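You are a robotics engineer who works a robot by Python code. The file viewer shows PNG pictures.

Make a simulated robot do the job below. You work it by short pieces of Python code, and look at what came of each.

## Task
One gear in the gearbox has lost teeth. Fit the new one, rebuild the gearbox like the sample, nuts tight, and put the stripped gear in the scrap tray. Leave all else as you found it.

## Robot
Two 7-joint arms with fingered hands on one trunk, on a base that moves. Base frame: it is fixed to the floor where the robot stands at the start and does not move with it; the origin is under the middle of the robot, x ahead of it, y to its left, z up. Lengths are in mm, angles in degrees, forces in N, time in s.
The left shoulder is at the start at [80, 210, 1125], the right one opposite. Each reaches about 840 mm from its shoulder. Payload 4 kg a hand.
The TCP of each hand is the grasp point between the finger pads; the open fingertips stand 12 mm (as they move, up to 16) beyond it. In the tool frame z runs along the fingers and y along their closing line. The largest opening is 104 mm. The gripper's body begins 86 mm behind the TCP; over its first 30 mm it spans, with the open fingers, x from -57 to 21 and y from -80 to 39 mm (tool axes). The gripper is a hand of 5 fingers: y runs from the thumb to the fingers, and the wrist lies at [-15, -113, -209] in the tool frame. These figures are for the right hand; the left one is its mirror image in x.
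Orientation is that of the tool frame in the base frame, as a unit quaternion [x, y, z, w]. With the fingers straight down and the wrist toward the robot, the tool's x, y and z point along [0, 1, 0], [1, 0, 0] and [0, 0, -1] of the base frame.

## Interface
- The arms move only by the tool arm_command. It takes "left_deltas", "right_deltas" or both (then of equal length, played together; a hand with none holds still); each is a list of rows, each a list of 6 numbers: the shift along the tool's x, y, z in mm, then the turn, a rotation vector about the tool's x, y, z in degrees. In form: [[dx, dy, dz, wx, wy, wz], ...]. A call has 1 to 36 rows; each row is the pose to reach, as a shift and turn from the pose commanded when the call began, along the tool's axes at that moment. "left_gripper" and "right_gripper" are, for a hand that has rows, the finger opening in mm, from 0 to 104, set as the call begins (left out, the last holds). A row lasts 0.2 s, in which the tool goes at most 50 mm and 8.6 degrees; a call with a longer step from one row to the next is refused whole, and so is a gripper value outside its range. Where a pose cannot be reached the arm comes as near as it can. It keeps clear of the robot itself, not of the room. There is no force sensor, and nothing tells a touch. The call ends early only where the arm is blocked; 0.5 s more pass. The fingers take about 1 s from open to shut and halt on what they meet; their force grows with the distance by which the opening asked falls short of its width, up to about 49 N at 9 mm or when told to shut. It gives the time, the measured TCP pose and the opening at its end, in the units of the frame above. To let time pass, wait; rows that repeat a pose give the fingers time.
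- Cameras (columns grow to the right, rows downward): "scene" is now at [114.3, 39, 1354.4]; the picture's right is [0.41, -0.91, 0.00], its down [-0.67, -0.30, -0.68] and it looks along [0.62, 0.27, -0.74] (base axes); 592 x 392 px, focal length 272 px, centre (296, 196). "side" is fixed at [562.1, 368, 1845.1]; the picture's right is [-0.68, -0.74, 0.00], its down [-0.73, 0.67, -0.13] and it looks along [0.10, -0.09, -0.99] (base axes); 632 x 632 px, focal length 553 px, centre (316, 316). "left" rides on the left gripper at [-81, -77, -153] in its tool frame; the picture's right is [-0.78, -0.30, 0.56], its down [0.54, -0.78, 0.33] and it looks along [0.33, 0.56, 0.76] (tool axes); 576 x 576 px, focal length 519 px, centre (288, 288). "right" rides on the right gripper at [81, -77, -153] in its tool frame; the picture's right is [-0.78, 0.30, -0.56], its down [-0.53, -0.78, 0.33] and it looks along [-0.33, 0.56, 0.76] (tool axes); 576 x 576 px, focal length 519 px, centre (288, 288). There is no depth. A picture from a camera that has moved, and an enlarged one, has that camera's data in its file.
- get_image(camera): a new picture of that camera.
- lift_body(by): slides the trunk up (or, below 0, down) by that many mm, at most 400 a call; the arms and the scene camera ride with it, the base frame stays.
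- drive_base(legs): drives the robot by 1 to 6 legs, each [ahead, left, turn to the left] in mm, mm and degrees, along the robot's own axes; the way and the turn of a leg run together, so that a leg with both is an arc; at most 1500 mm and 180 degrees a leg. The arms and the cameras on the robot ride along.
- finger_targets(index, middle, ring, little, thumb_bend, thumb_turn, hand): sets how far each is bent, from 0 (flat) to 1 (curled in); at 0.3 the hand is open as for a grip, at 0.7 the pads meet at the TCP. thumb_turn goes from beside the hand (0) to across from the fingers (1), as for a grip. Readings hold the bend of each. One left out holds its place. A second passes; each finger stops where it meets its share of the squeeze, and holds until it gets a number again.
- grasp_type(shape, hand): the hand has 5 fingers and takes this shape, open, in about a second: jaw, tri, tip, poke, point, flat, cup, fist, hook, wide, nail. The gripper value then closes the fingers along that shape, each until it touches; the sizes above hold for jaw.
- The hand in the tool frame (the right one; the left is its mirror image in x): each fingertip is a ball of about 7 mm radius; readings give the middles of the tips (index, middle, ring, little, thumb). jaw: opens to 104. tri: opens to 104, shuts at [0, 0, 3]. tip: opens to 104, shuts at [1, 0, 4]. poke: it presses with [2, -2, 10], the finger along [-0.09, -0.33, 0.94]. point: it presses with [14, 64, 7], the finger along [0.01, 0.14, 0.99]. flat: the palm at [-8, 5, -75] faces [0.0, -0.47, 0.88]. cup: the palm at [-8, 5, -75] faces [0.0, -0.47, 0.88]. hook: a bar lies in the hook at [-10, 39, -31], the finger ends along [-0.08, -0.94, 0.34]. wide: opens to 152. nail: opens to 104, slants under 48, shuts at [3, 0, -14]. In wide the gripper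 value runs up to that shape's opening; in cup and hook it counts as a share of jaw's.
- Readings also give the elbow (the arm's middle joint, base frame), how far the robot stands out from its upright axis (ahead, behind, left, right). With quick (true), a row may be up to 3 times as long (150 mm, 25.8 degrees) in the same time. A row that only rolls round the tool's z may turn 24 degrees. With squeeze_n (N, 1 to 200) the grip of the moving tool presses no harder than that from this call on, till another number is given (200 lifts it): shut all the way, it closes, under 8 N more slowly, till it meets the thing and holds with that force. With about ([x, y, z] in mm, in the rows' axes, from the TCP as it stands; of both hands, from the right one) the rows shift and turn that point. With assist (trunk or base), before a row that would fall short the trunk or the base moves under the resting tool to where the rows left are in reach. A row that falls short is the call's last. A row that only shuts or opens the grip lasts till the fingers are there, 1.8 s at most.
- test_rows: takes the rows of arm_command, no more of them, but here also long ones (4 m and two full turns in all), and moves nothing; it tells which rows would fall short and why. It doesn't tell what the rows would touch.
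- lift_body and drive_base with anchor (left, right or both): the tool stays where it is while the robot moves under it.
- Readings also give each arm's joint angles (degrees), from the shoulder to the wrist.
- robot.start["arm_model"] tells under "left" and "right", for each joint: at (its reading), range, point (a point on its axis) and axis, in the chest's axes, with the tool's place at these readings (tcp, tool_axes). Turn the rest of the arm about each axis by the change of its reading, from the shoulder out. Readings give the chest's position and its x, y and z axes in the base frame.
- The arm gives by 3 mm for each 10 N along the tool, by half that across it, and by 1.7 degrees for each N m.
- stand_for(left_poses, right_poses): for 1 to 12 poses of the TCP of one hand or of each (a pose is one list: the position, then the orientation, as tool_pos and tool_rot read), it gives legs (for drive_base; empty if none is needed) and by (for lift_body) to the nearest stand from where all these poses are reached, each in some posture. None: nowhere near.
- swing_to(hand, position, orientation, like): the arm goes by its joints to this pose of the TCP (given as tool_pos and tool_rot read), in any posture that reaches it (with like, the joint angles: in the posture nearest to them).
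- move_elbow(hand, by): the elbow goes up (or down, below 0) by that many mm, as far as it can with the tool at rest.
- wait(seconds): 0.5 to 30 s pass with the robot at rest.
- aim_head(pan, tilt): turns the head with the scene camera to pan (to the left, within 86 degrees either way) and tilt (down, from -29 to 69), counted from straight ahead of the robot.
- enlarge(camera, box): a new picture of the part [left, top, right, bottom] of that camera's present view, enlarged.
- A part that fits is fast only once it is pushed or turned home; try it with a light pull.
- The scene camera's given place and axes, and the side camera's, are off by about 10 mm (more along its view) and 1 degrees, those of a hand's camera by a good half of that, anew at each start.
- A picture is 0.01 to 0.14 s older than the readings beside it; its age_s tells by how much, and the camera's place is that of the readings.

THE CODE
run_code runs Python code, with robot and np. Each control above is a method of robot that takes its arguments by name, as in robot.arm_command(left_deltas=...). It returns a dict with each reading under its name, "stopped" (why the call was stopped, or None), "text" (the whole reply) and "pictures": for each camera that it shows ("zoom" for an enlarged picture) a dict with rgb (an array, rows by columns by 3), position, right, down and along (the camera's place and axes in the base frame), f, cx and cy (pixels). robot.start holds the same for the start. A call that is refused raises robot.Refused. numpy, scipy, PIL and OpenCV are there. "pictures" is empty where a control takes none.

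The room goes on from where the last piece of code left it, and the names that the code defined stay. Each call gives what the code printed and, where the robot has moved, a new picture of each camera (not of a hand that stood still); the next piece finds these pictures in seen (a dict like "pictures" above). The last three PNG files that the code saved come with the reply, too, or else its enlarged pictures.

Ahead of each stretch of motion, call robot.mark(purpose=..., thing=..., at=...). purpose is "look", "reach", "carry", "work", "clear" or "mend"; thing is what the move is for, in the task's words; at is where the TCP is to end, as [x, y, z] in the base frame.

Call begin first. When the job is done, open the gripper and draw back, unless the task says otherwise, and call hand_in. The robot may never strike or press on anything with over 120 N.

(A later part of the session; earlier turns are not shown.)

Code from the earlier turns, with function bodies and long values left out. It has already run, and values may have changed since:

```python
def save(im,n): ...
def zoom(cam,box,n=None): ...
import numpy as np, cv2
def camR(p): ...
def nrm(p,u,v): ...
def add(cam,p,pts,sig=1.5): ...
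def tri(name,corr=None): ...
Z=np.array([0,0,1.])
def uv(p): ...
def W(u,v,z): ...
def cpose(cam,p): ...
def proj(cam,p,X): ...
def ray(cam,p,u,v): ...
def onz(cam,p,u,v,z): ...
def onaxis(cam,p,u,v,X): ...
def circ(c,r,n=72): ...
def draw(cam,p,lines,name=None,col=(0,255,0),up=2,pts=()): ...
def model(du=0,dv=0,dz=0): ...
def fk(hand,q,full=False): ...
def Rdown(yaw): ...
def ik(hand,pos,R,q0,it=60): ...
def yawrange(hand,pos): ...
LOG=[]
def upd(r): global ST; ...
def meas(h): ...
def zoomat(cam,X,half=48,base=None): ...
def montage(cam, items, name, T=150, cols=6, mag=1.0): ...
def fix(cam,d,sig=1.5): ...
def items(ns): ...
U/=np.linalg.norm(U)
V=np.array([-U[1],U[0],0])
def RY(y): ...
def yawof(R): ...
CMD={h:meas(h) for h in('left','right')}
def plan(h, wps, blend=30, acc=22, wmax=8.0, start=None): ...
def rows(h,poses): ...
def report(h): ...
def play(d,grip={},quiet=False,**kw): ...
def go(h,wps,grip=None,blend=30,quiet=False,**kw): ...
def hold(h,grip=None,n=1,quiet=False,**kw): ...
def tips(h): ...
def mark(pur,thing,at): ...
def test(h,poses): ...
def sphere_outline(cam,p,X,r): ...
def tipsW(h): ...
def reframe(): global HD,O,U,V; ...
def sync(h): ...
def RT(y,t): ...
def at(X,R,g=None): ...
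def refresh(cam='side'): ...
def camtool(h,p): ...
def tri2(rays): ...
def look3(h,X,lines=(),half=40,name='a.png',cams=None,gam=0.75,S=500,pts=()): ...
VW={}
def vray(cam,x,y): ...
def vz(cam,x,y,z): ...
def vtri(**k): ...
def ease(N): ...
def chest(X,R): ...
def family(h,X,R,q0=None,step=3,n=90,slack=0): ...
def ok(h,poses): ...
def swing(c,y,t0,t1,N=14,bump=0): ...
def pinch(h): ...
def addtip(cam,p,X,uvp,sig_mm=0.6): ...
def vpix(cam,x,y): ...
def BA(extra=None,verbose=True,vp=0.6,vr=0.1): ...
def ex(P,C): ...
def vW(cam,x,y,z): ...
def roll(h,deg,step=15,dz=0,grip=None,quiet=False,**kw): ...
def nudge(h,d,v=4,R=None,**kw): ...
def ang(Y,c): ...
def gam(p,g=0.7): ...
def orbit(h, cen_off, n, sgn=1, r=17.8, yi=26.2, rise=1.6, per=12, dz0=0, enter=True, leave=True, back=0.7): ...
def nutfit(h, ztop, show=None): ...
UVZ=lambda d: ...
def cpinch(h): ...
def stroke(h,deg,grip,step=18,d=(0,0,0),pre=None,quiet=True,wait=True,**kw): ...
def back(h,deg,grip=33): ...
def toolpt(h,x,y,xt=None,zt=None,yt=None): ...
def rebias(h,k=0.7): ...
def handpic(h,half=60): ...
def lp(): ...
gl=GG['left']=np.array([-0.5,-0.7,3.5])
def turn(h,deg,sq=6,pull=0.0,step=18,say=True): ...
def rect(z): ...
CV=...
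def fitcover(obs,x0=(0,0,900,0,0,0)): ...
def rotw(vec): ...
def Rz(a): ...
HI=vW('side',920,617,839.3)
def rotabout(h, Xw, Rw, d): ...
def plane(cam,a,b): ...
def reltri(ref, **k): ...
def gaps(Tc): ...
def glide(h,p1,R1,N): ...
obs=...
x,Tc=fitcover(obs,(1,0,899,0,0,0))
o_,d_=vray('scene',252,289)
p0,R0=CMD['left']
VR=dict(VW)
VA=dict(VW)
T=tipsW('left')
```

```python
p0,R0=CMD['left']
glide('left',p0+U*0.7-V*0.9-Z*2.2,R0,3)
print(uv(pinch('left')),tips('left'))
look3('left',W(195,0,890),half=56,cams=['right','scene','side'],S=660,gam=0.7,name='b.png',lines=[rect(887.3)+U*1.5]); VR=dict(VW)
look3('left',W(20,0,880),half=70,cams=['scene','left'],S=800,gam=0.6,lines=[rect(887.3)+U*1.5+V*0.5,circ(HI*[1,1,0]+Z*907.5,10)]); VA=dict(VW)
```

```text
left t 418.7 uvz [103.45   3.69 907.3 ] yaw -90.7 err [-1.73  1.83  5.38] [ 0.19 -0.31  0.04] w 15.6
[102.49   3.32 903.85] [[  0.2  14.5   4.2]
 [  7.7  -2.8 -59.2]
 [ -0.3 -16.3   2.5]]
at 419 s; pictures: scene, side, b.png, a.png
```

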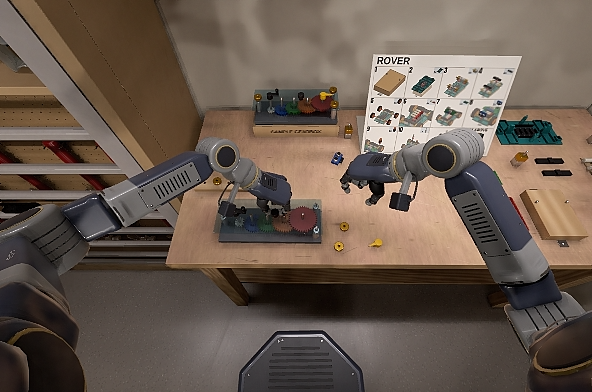

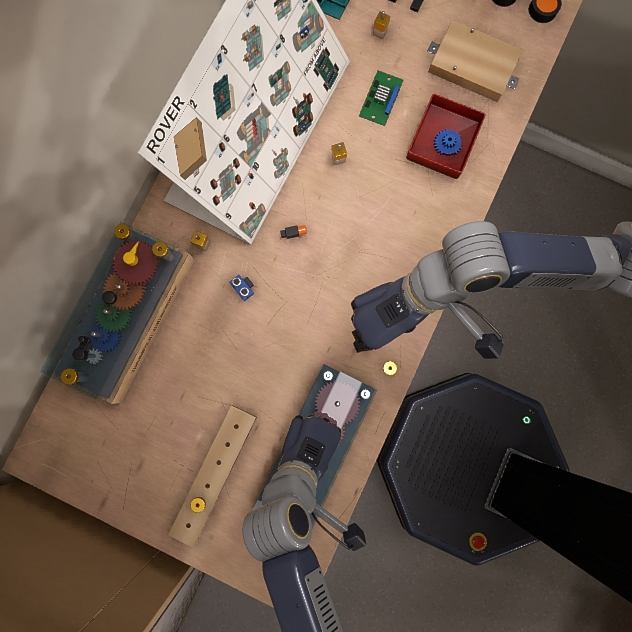

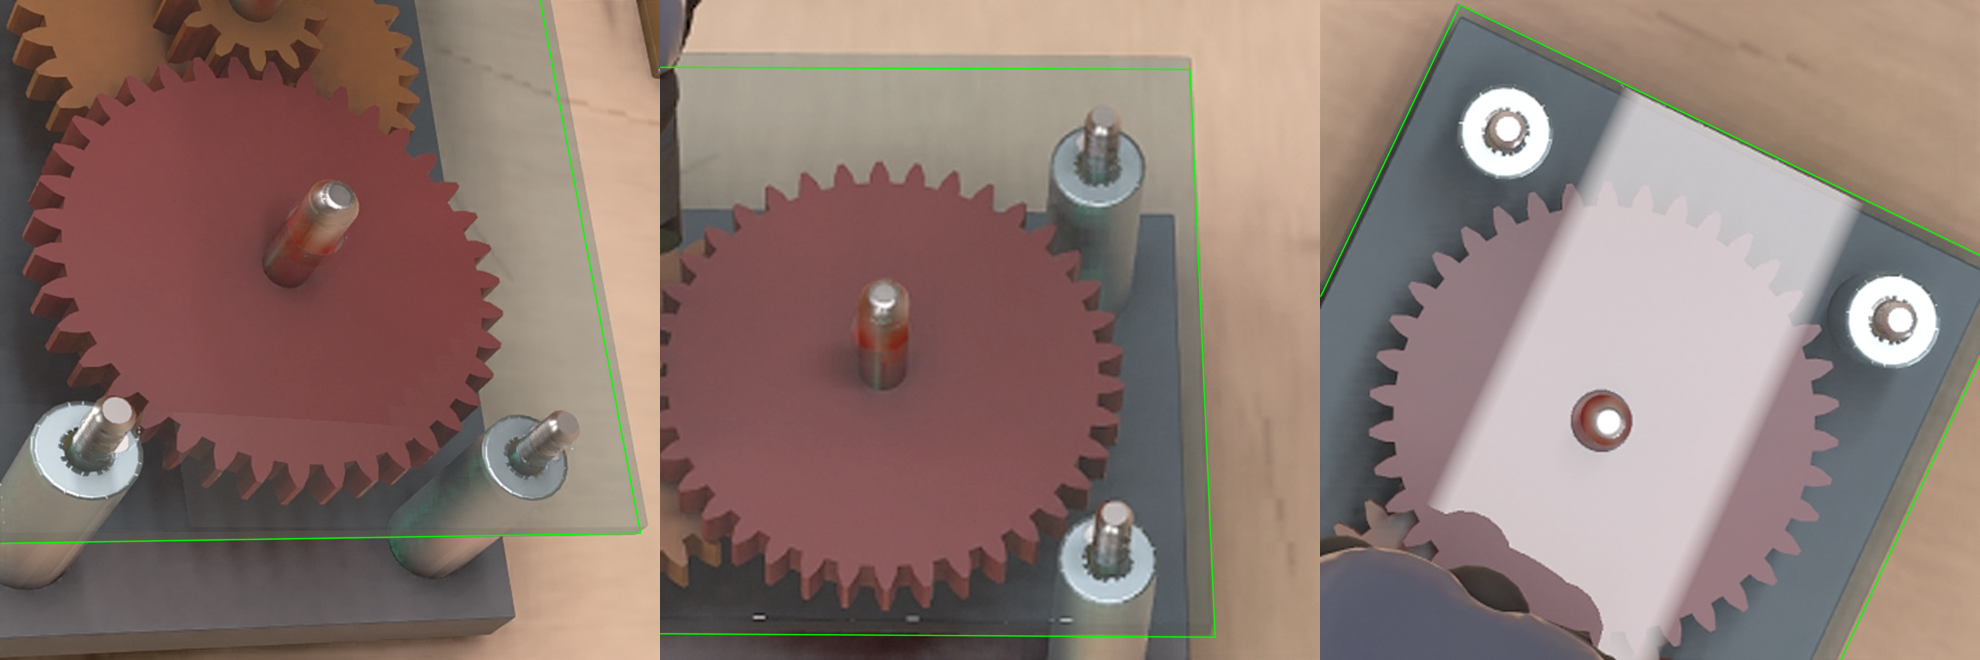

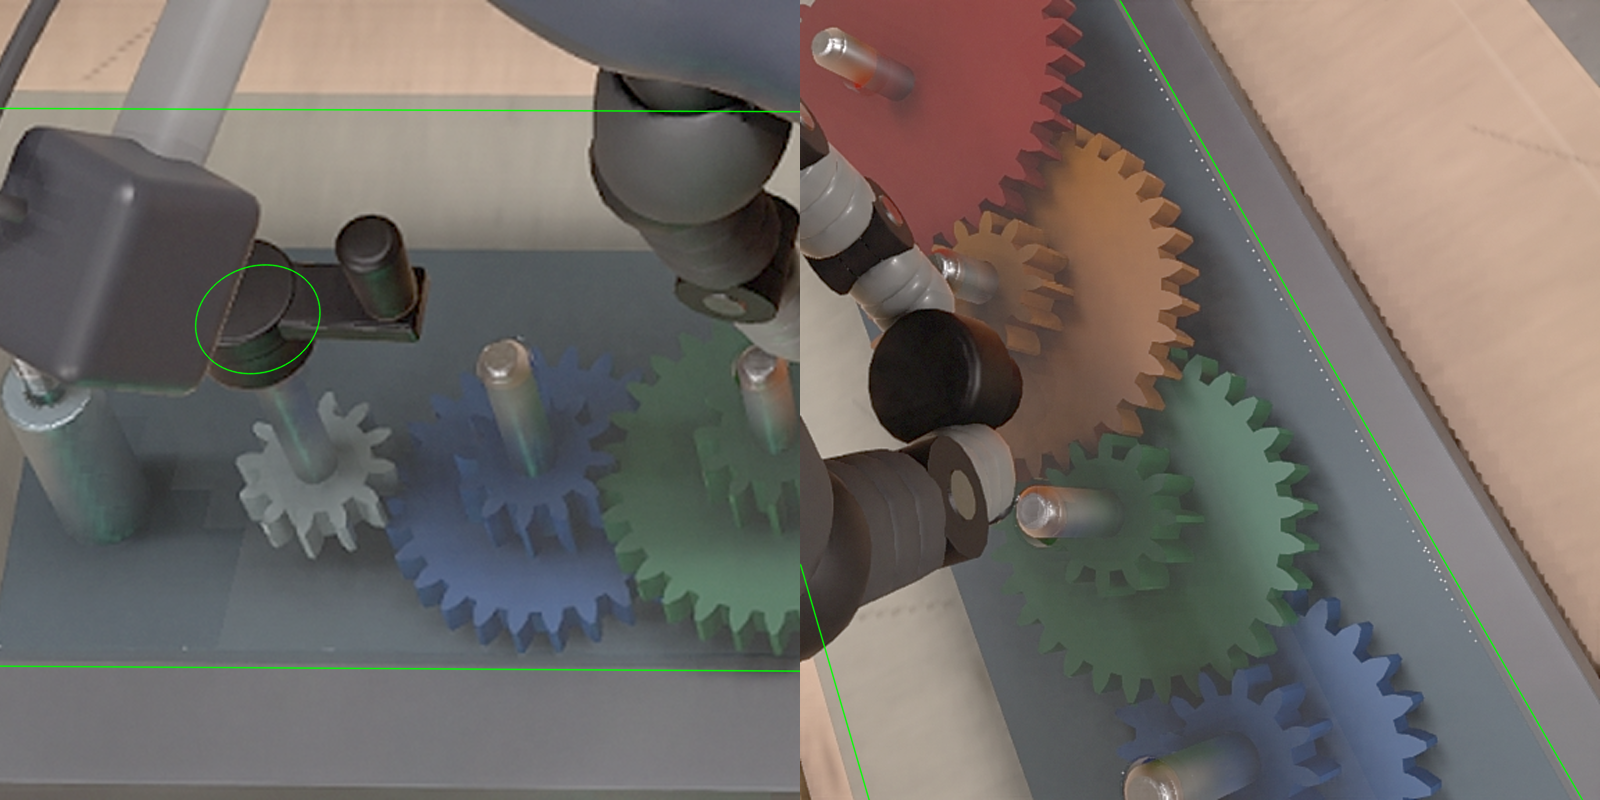

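```python
VW.update(VR)
vtri(right=(524,457),scene=(1097,166),side=(1506,132)); vtri(right=(87,450),scene=(1106,558),side=(1893,321))
vtri(right=(646,524),scene=(1190,57),side=(1459,5))
look3('left',W(213,0,888),half=52,cams=['right'],S=1100,gam=0.7,name='b.png')
look3('left',W(213.5,-36,888),half=16,cams=['right','left','scene'],S=600,gam=0.7)
```

```text
tri [213.57  35.6  882.06] [0.65, 0.45, 0.24]
tri [213.25 -36.79 882.46] [0.68, 0.5, 0.26]
tri [229.14  51.94 890.7 ] [0.58, 0.41, 0.2]
at 419 s; pictures: b.png, a.png
```

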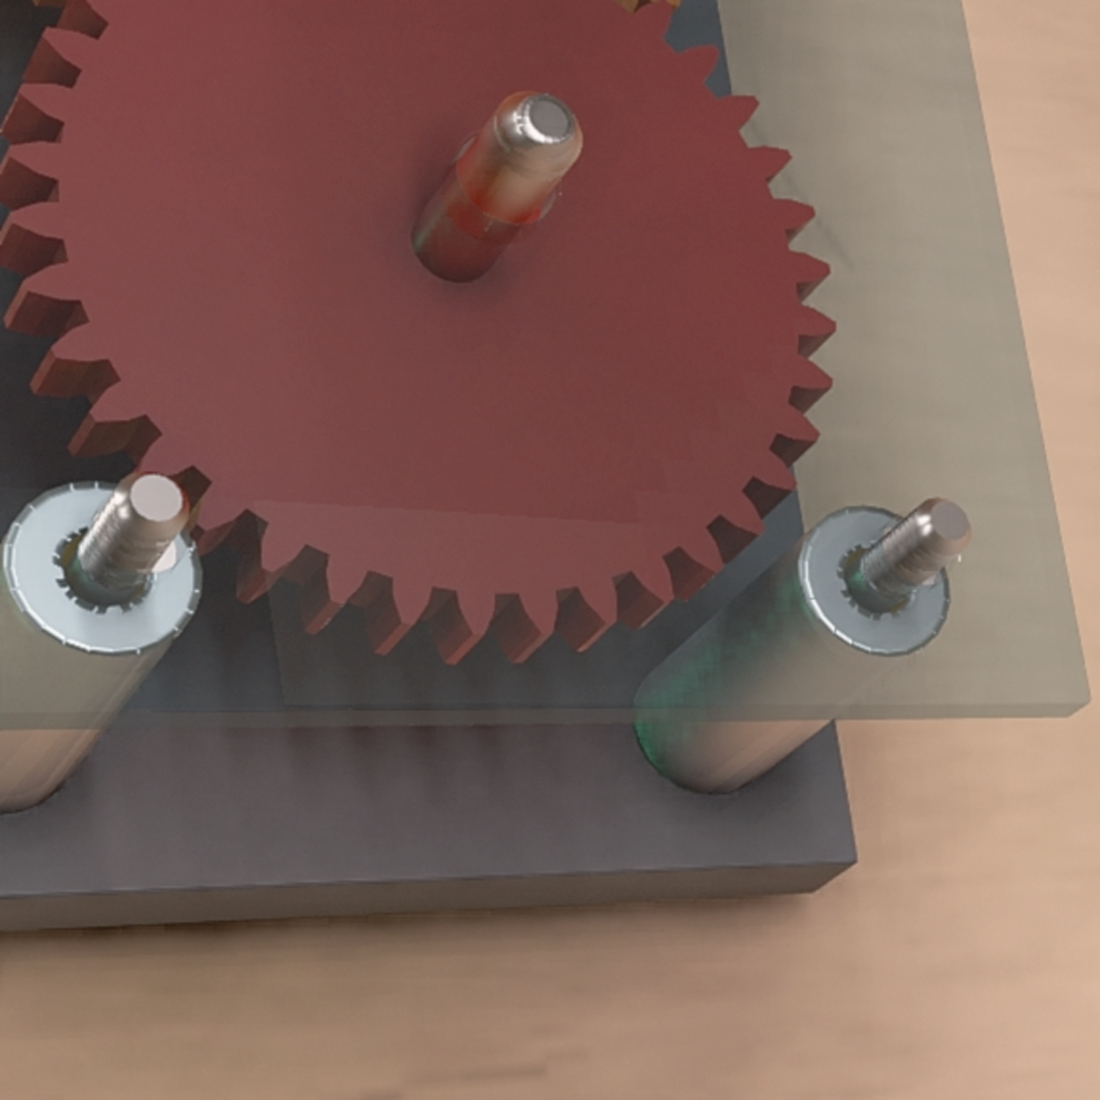

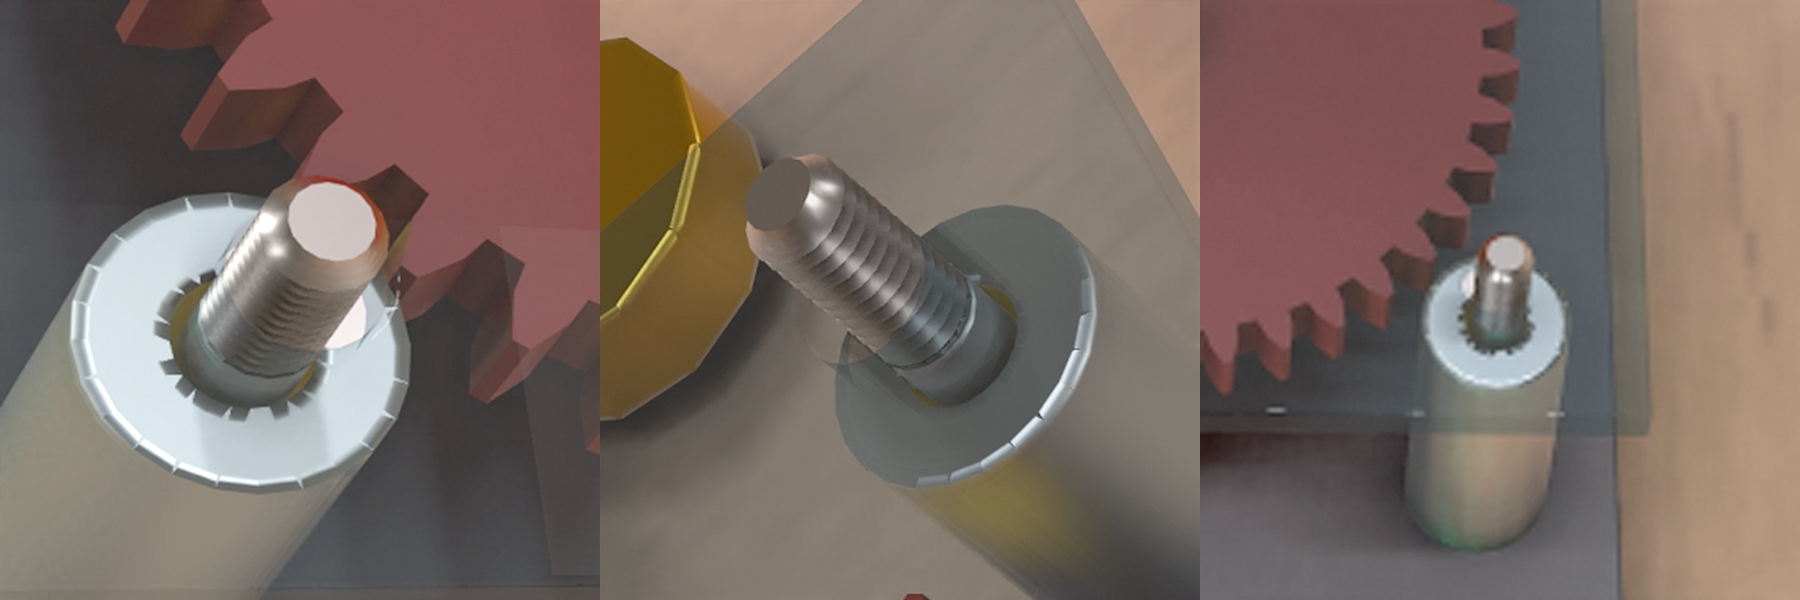

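```python
p0,R0=CMD['left']
play({'left':[(p0+Z*2,R0),(p0+Z*4,R0),(p0+Z*4,R0)]})
print(uv(pinch('left')),tips('left'))
look3('left',W(195,0,890),half=56,cams=['right','scene','side'],S=660,gam=0.7,name='b.png',lines=[rect(887.3)+U*1.5]); VR=dict(VW)
look3('left',W(213.5,-36,888),half=16,cams=['right','left'],S=600,gam=0.7)
```

```text
left t 419.4 uvz [104.27   1.12 906.2 ] yaw -91.0 err [-0.91 -0.74  0.28] [-0.02 -0.15 -0.19] w 15.8
[103.3    0.73 902.75] [[  0.2  14.5   4.2]
 [  7.7  -2.8 -59.2]
 [ -0.3 -16.3   2.5]]
at 419 s; pictures: scene, side, b.png, a.png
```

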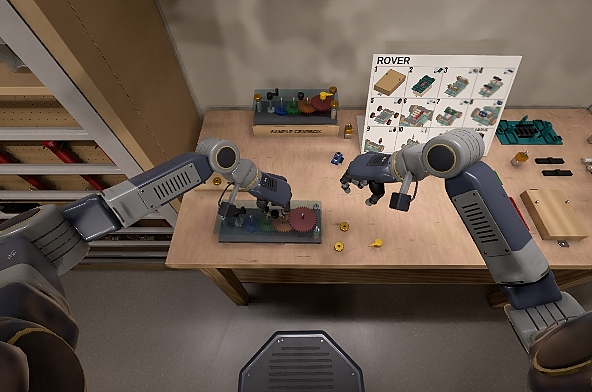

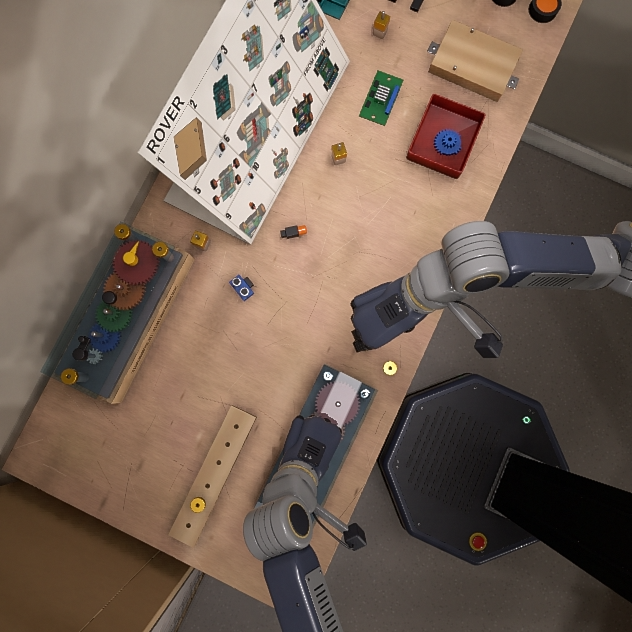

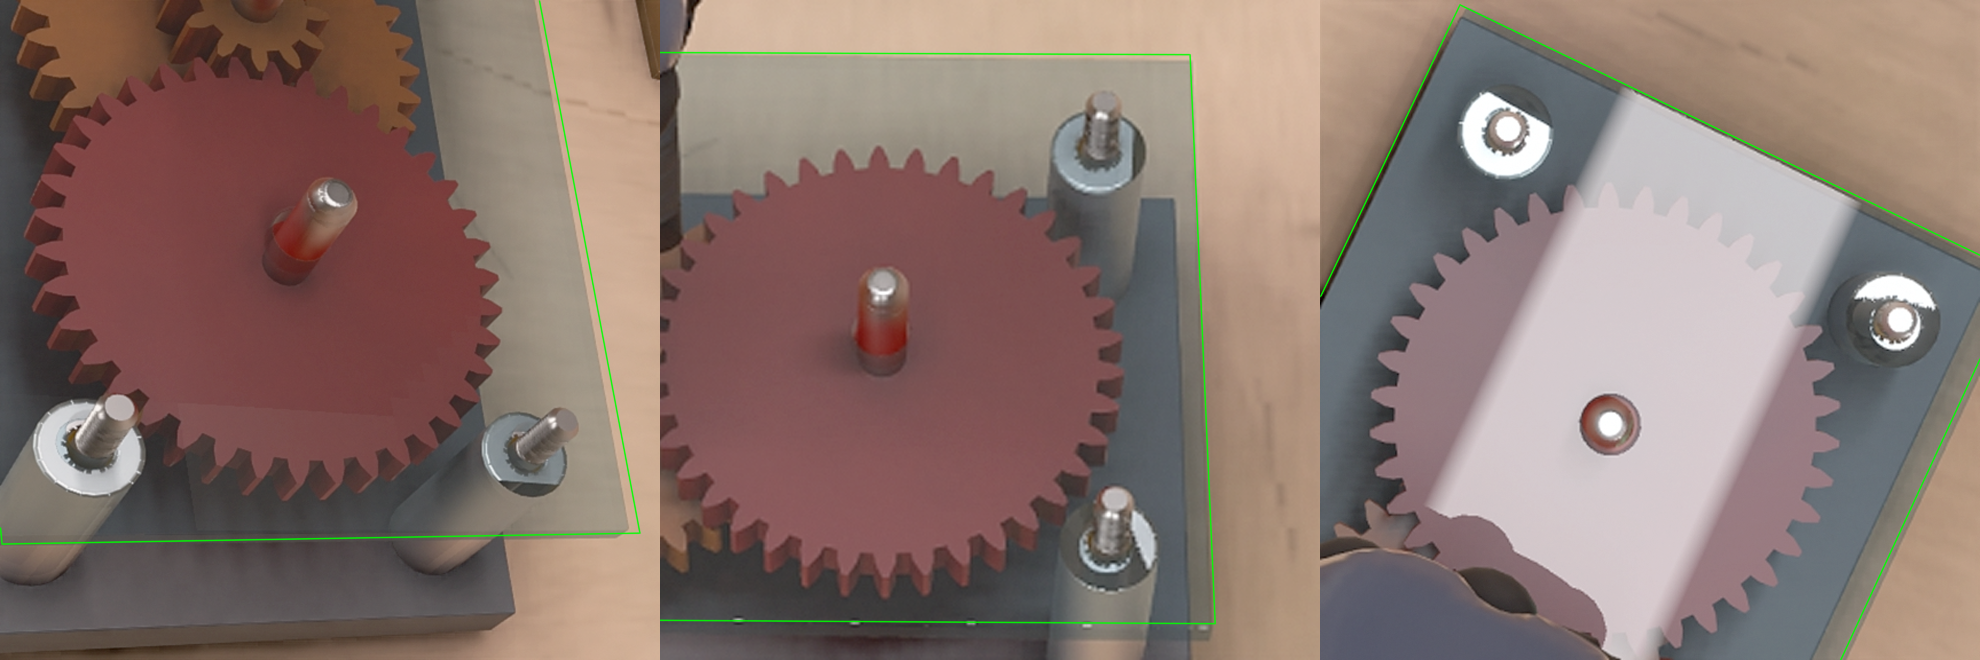

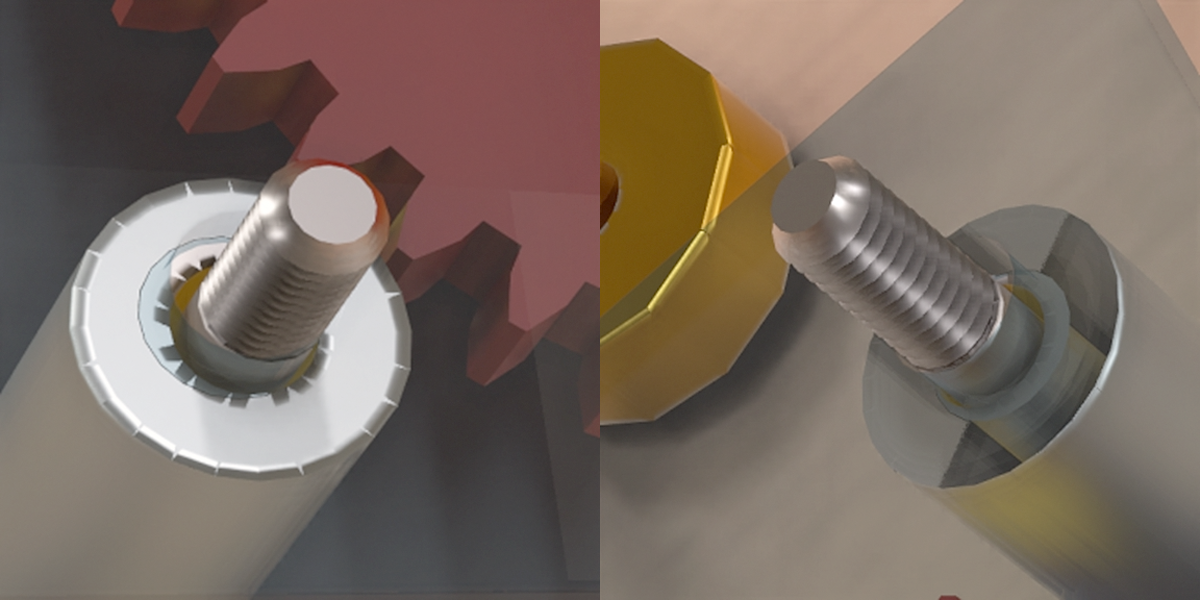

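```python
look3('left',W(0,0,880),half=70,cams=['scene'],S=1000,gam=0.6,lines=[rect(887.3)+U*1.5+V*0.3,circ(HI*[1,1,0]+Z*907.5,10)])
```

```text
at 419 s; pictures: a.png
```

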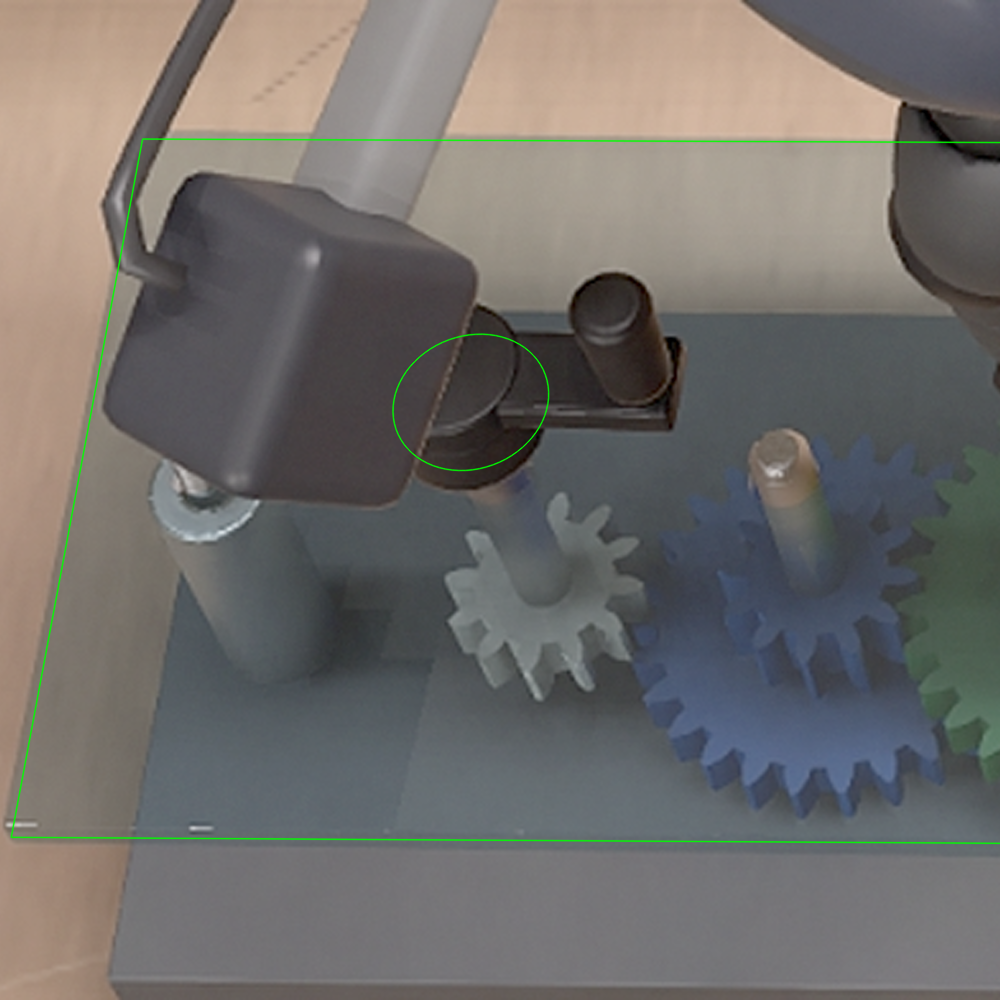

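```python
p0,R0=CMD['left']
play({'left':[(p0-Z*1.2+U*0.3,R0),(p0-Z*2.5+U*0.4,R0)]})
print(uv(pinch('left')),tips('left'))
look3('left',W(0,0,880),half=70,cams=['scene'],S=1000,gam=0.6,lines=[rect(887.3)+U*1.5+V*0.3,circ(HI*[1,1,0]+Z*907.5,10)])
```

```text
left t 419.9 uvz [104.77   1.57 904.1 ] yaw -90.9 err [-0.81 -0.29  0.68] [-0.01 -0.15 -0.06] w 15.8
[103.8    1.18 900.65] [[  0.2  14.5   4.2]
 [  7.7  -2.8 -59.2]
 [ -0.3 -16.3   2.5]]
at 420 s; pictures: scene, side, a.png
```

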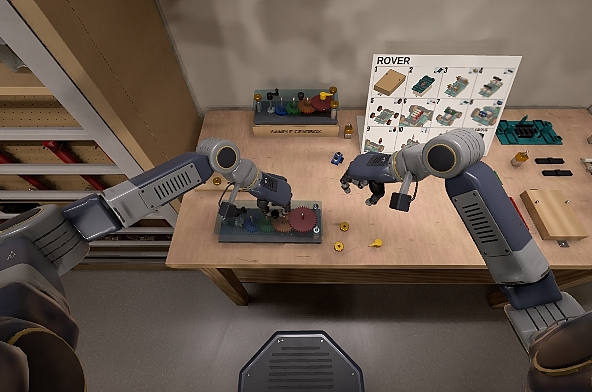

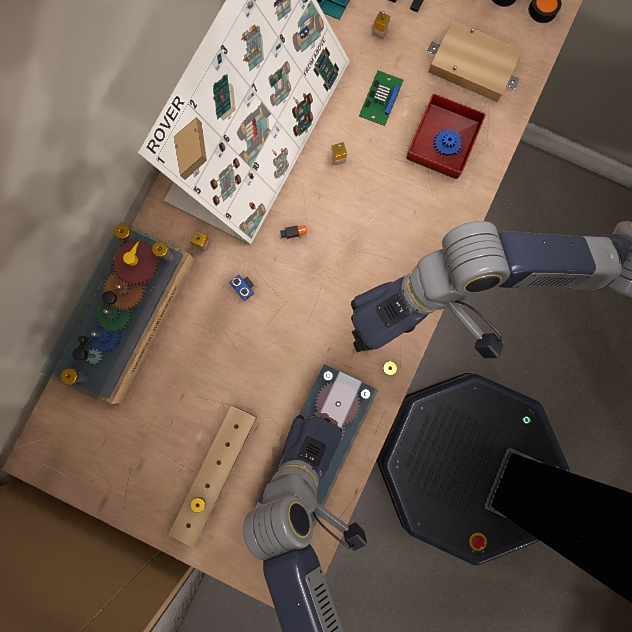

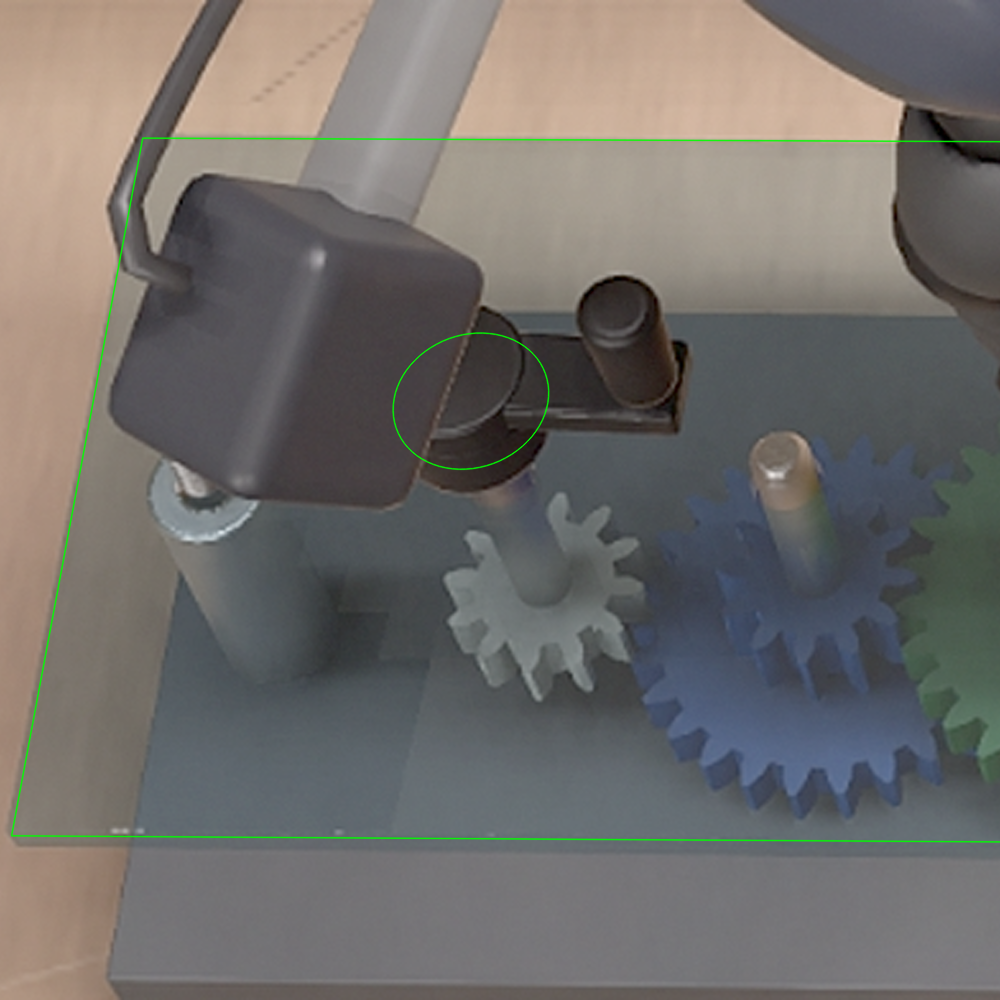

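```python
for z in (928,932,936,940): print(vz('scene',615,312,z))
Rh=RY(-10); tgt=at(W(27.5,0,958),Rh,gl)
mark('clear','cover',CMD['left'][0]+Z*50)
hold('left',28)
mark('reach','crank',at(W(27.5,0,928),Rh,gl))
p0,R0=CMD['left']
ps=plan('left',[(p0+Z*20,R0,12),(at(W(100,0,962),RY(-80),gl),RY(-80),24),(at(W(27.5,0,966),Rh,gl),Rh,24),(tgt,Rh,10)],blend=[6,16,4])
t=ok('left',ps); print(len(ps),t)
if 'every' in t:
    play({'left':ps})
    print(uv(pinch('left')))
    look3('left',W(15,0,900),half=60,cams=['left','scene','side'],S=660,gam=0.6,lines=[rect(887.3)+U*1.5+V*0.3,circ(HI*[1,1,0]+Z*907.5,10)])
```

```text
[ 23.58   2.26 928.  ]
[ 24.55   0.01 932.  ]
[ 25.52  -2.25 936.  ]
[ 26.49  -4.51 940.  ]
left t 421.4 uvz [103.44   2.3  904.4 ] yaw -91.0 err [-2.13  0.44  0.98] [ 0.01 -0.03 -0.17] w 28.6
14 every row is in reach
left t 424.7 uvz [ 25.     0.19 963.6 ] yaw -10.0 err [-2.13 -0.58  2.1 ] [ 0.    0.   -0.05] w 27.2
[ 25.37  -0.59 960.1 ]
at 425 s; pictures: scene, left, side, a.png
```

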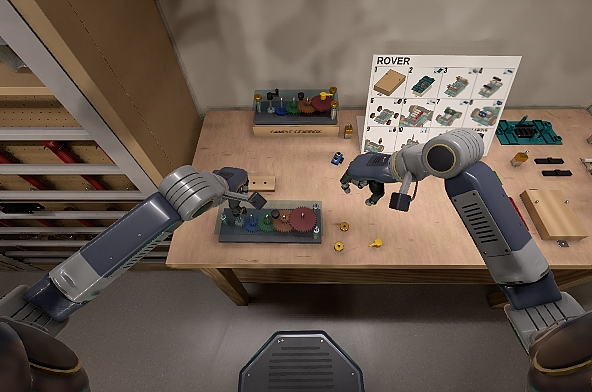

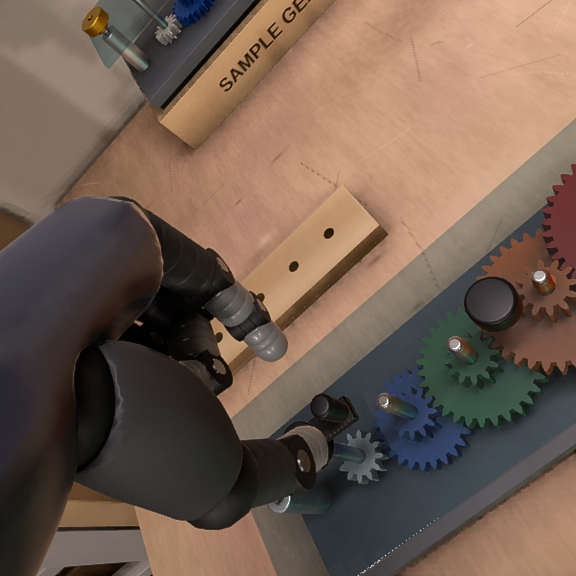

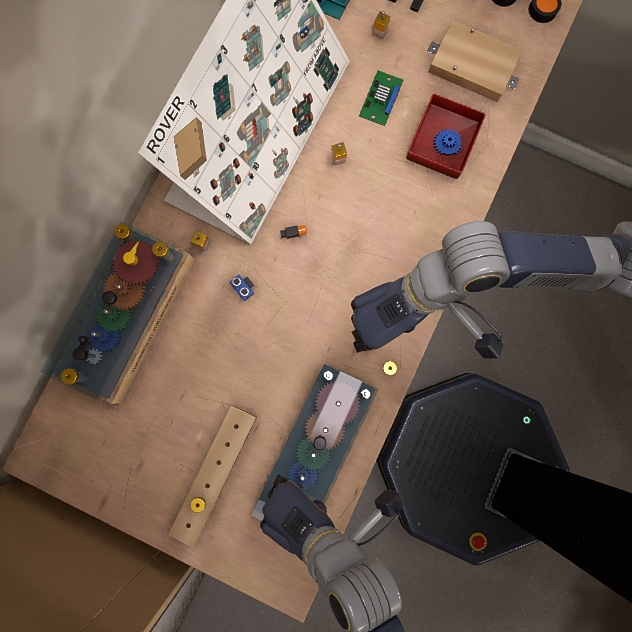

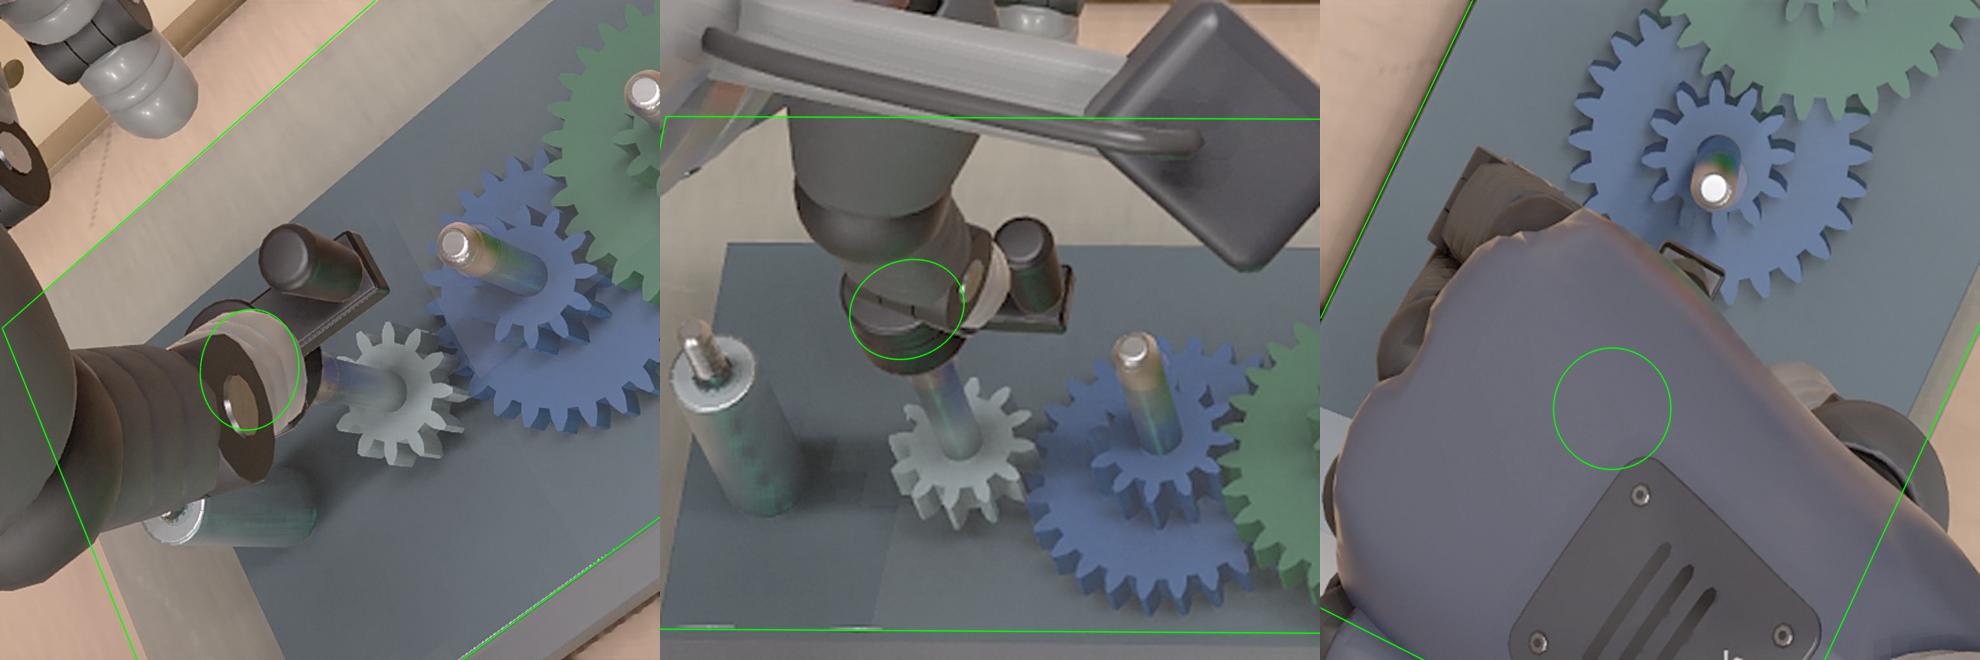

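```python
HT=vtri(left=(285,257),scene=(1021,240))
look3('left',W(12,0,851),half=22,cams=['left','scene'],S=800,gam=0.55)
```

```text
tri [ 25.2    2.45 928.28] [0.43, 0.43]
at 425 s; pictures: a.png
```

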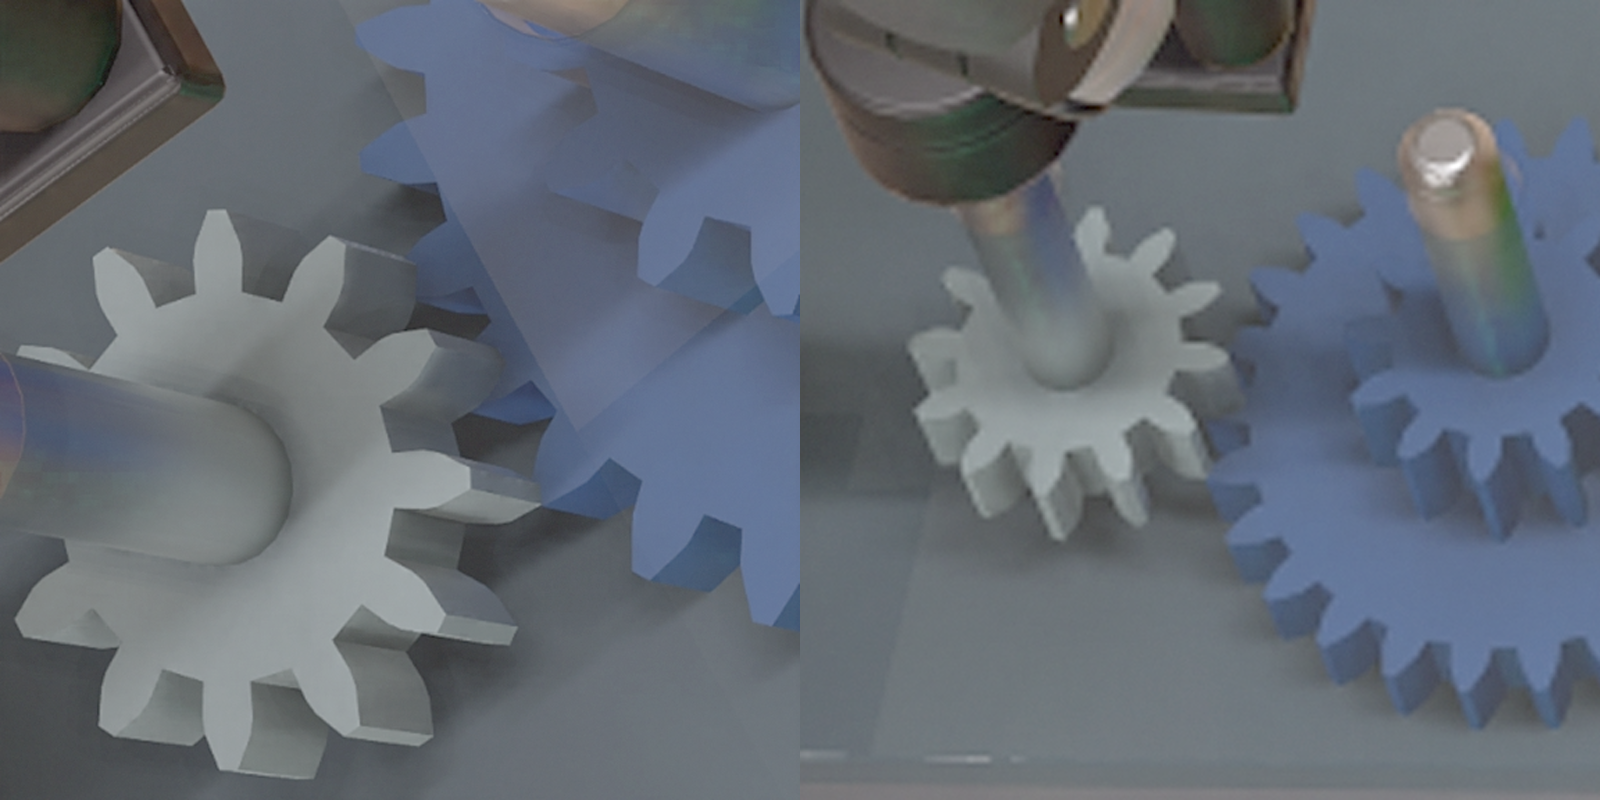

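```python
cp=vz('left',222,480,855.5); print(cp)
for xy in [(425,335),(470,480),(337,240),(218,210)]:
    d_=vz('left',*xy,855.5)-cp; print('pinion',np.hypot(*d_[:2]).round(1),np.degrees(np.arctan2(d_[1],d_[0])).round(1))
for xy in [(412,255),(536,468),(361,160),(634,560)]:
    q=vz('left',*xy,847.3); print('wheel',q, 'rel v',(q[1]-cp[1]).round(1))
```

```text
[  2.94   1.02 855.5 ]
pinion 13.4 -2.7
pinion 13.7 -34.3
pinion 13.5 26.6
pinion 13.5 56.6
wheel [ 15.48   7.03 847.3 ] rel v 6.0
wheel [ 14.99  -5.58 847.3 ] rel v -6.6
wheel [ 15.91  12.74 847.3 ] rel v 11.7
wheel [ 16.76 -12.16 847.3 ] rel v -13.2
at 425 s; pictures: none, as the robot has not moved
```

```python
c=pinch('left'); dd=W(25.0,-3.5,922)-c
go('left',[(CMD['left'][0]+dd*[1,1,0.5],Rh,14),(CMD['left'][0]+dd,Rh,9)],blend=6)
print(uv(pinch('left')))
look3('left',W(22,0,920),half=36,cams=['left','scene'],S=600,gam=0.55,name='b.png')
```

```text
left t 426.0 uvz [ 25.92  -3.5  924.3 ] yaw -10.0 err [-0.84 -1.36  0.9 ] [ 0.    0.   -0.05] w 27.2
[ 26.29  -4.27 920.8 ]
at 426 s; pictures: scene, left, side, b.png
```

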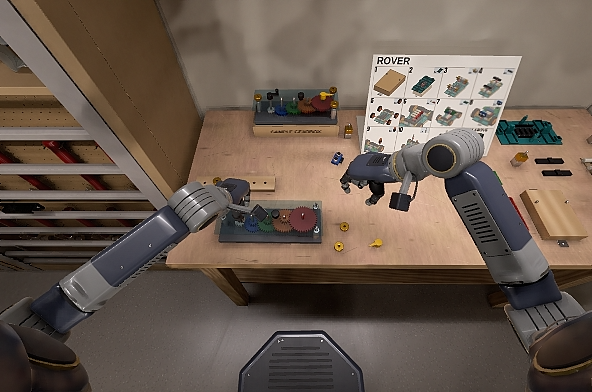

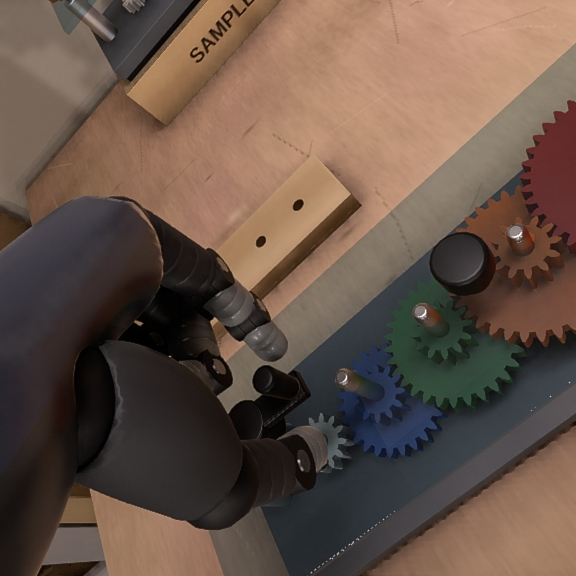

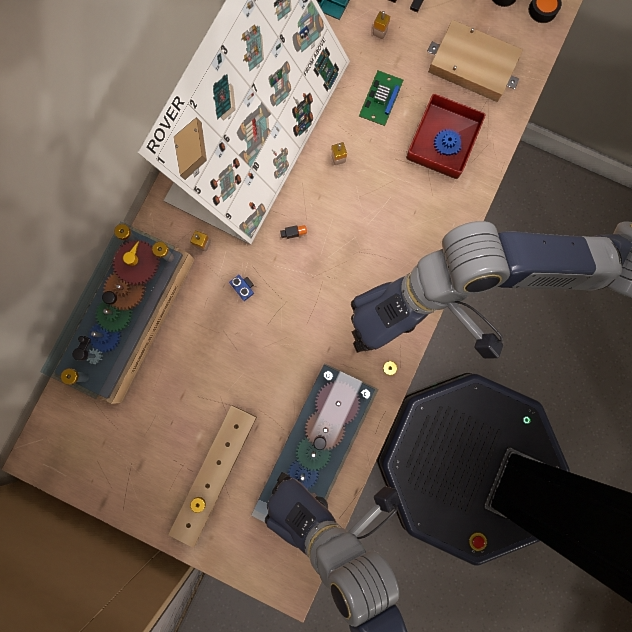

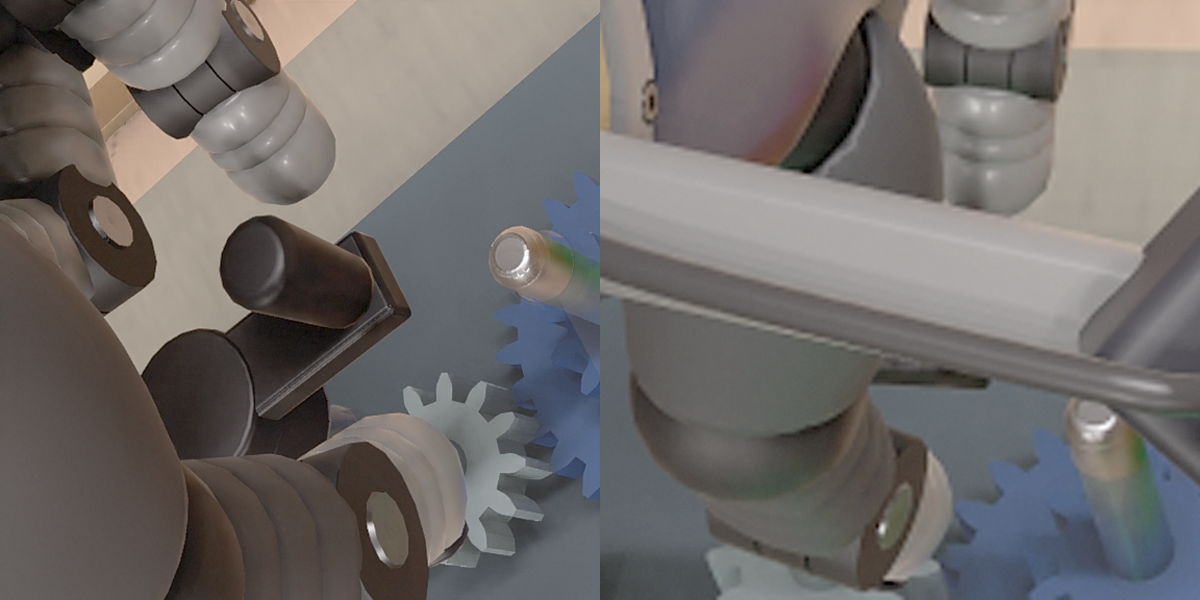

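```python
p0,R0=CMD['left']
mark('work','crank',p0-U*6-V*12)
pth=[(-3,-1.5,1.2),(-4.5,-3,1.5)]+[(-4.5-0.03*k*k*1.0,-3-1.5*k,1.5) for k in range(1,7)]
play({'left':[(p0+U*a_+V*b_+Z*c_,R0) for a_,b_,c_ in pth]})
print(uv(pinch('left')))
look3('left',W(16,0,900),half=44,cams=['left','scene'],S=700,gam=0.55,name='b.png',lines=[circ(HI*[1,1,0]+Z*907.5,10)])
```

```text
left t 427.8 uvz [ 19.47 -14.51 923.2 ] yaw -10.0 err [-1.7  -0.37 -1.7 ] [ 0.16 -0.04 -0.05] w 27.2
[ 19.85 -15.27 919.7 ]
at 428 s; pictures: scene, left, side, b.png
```

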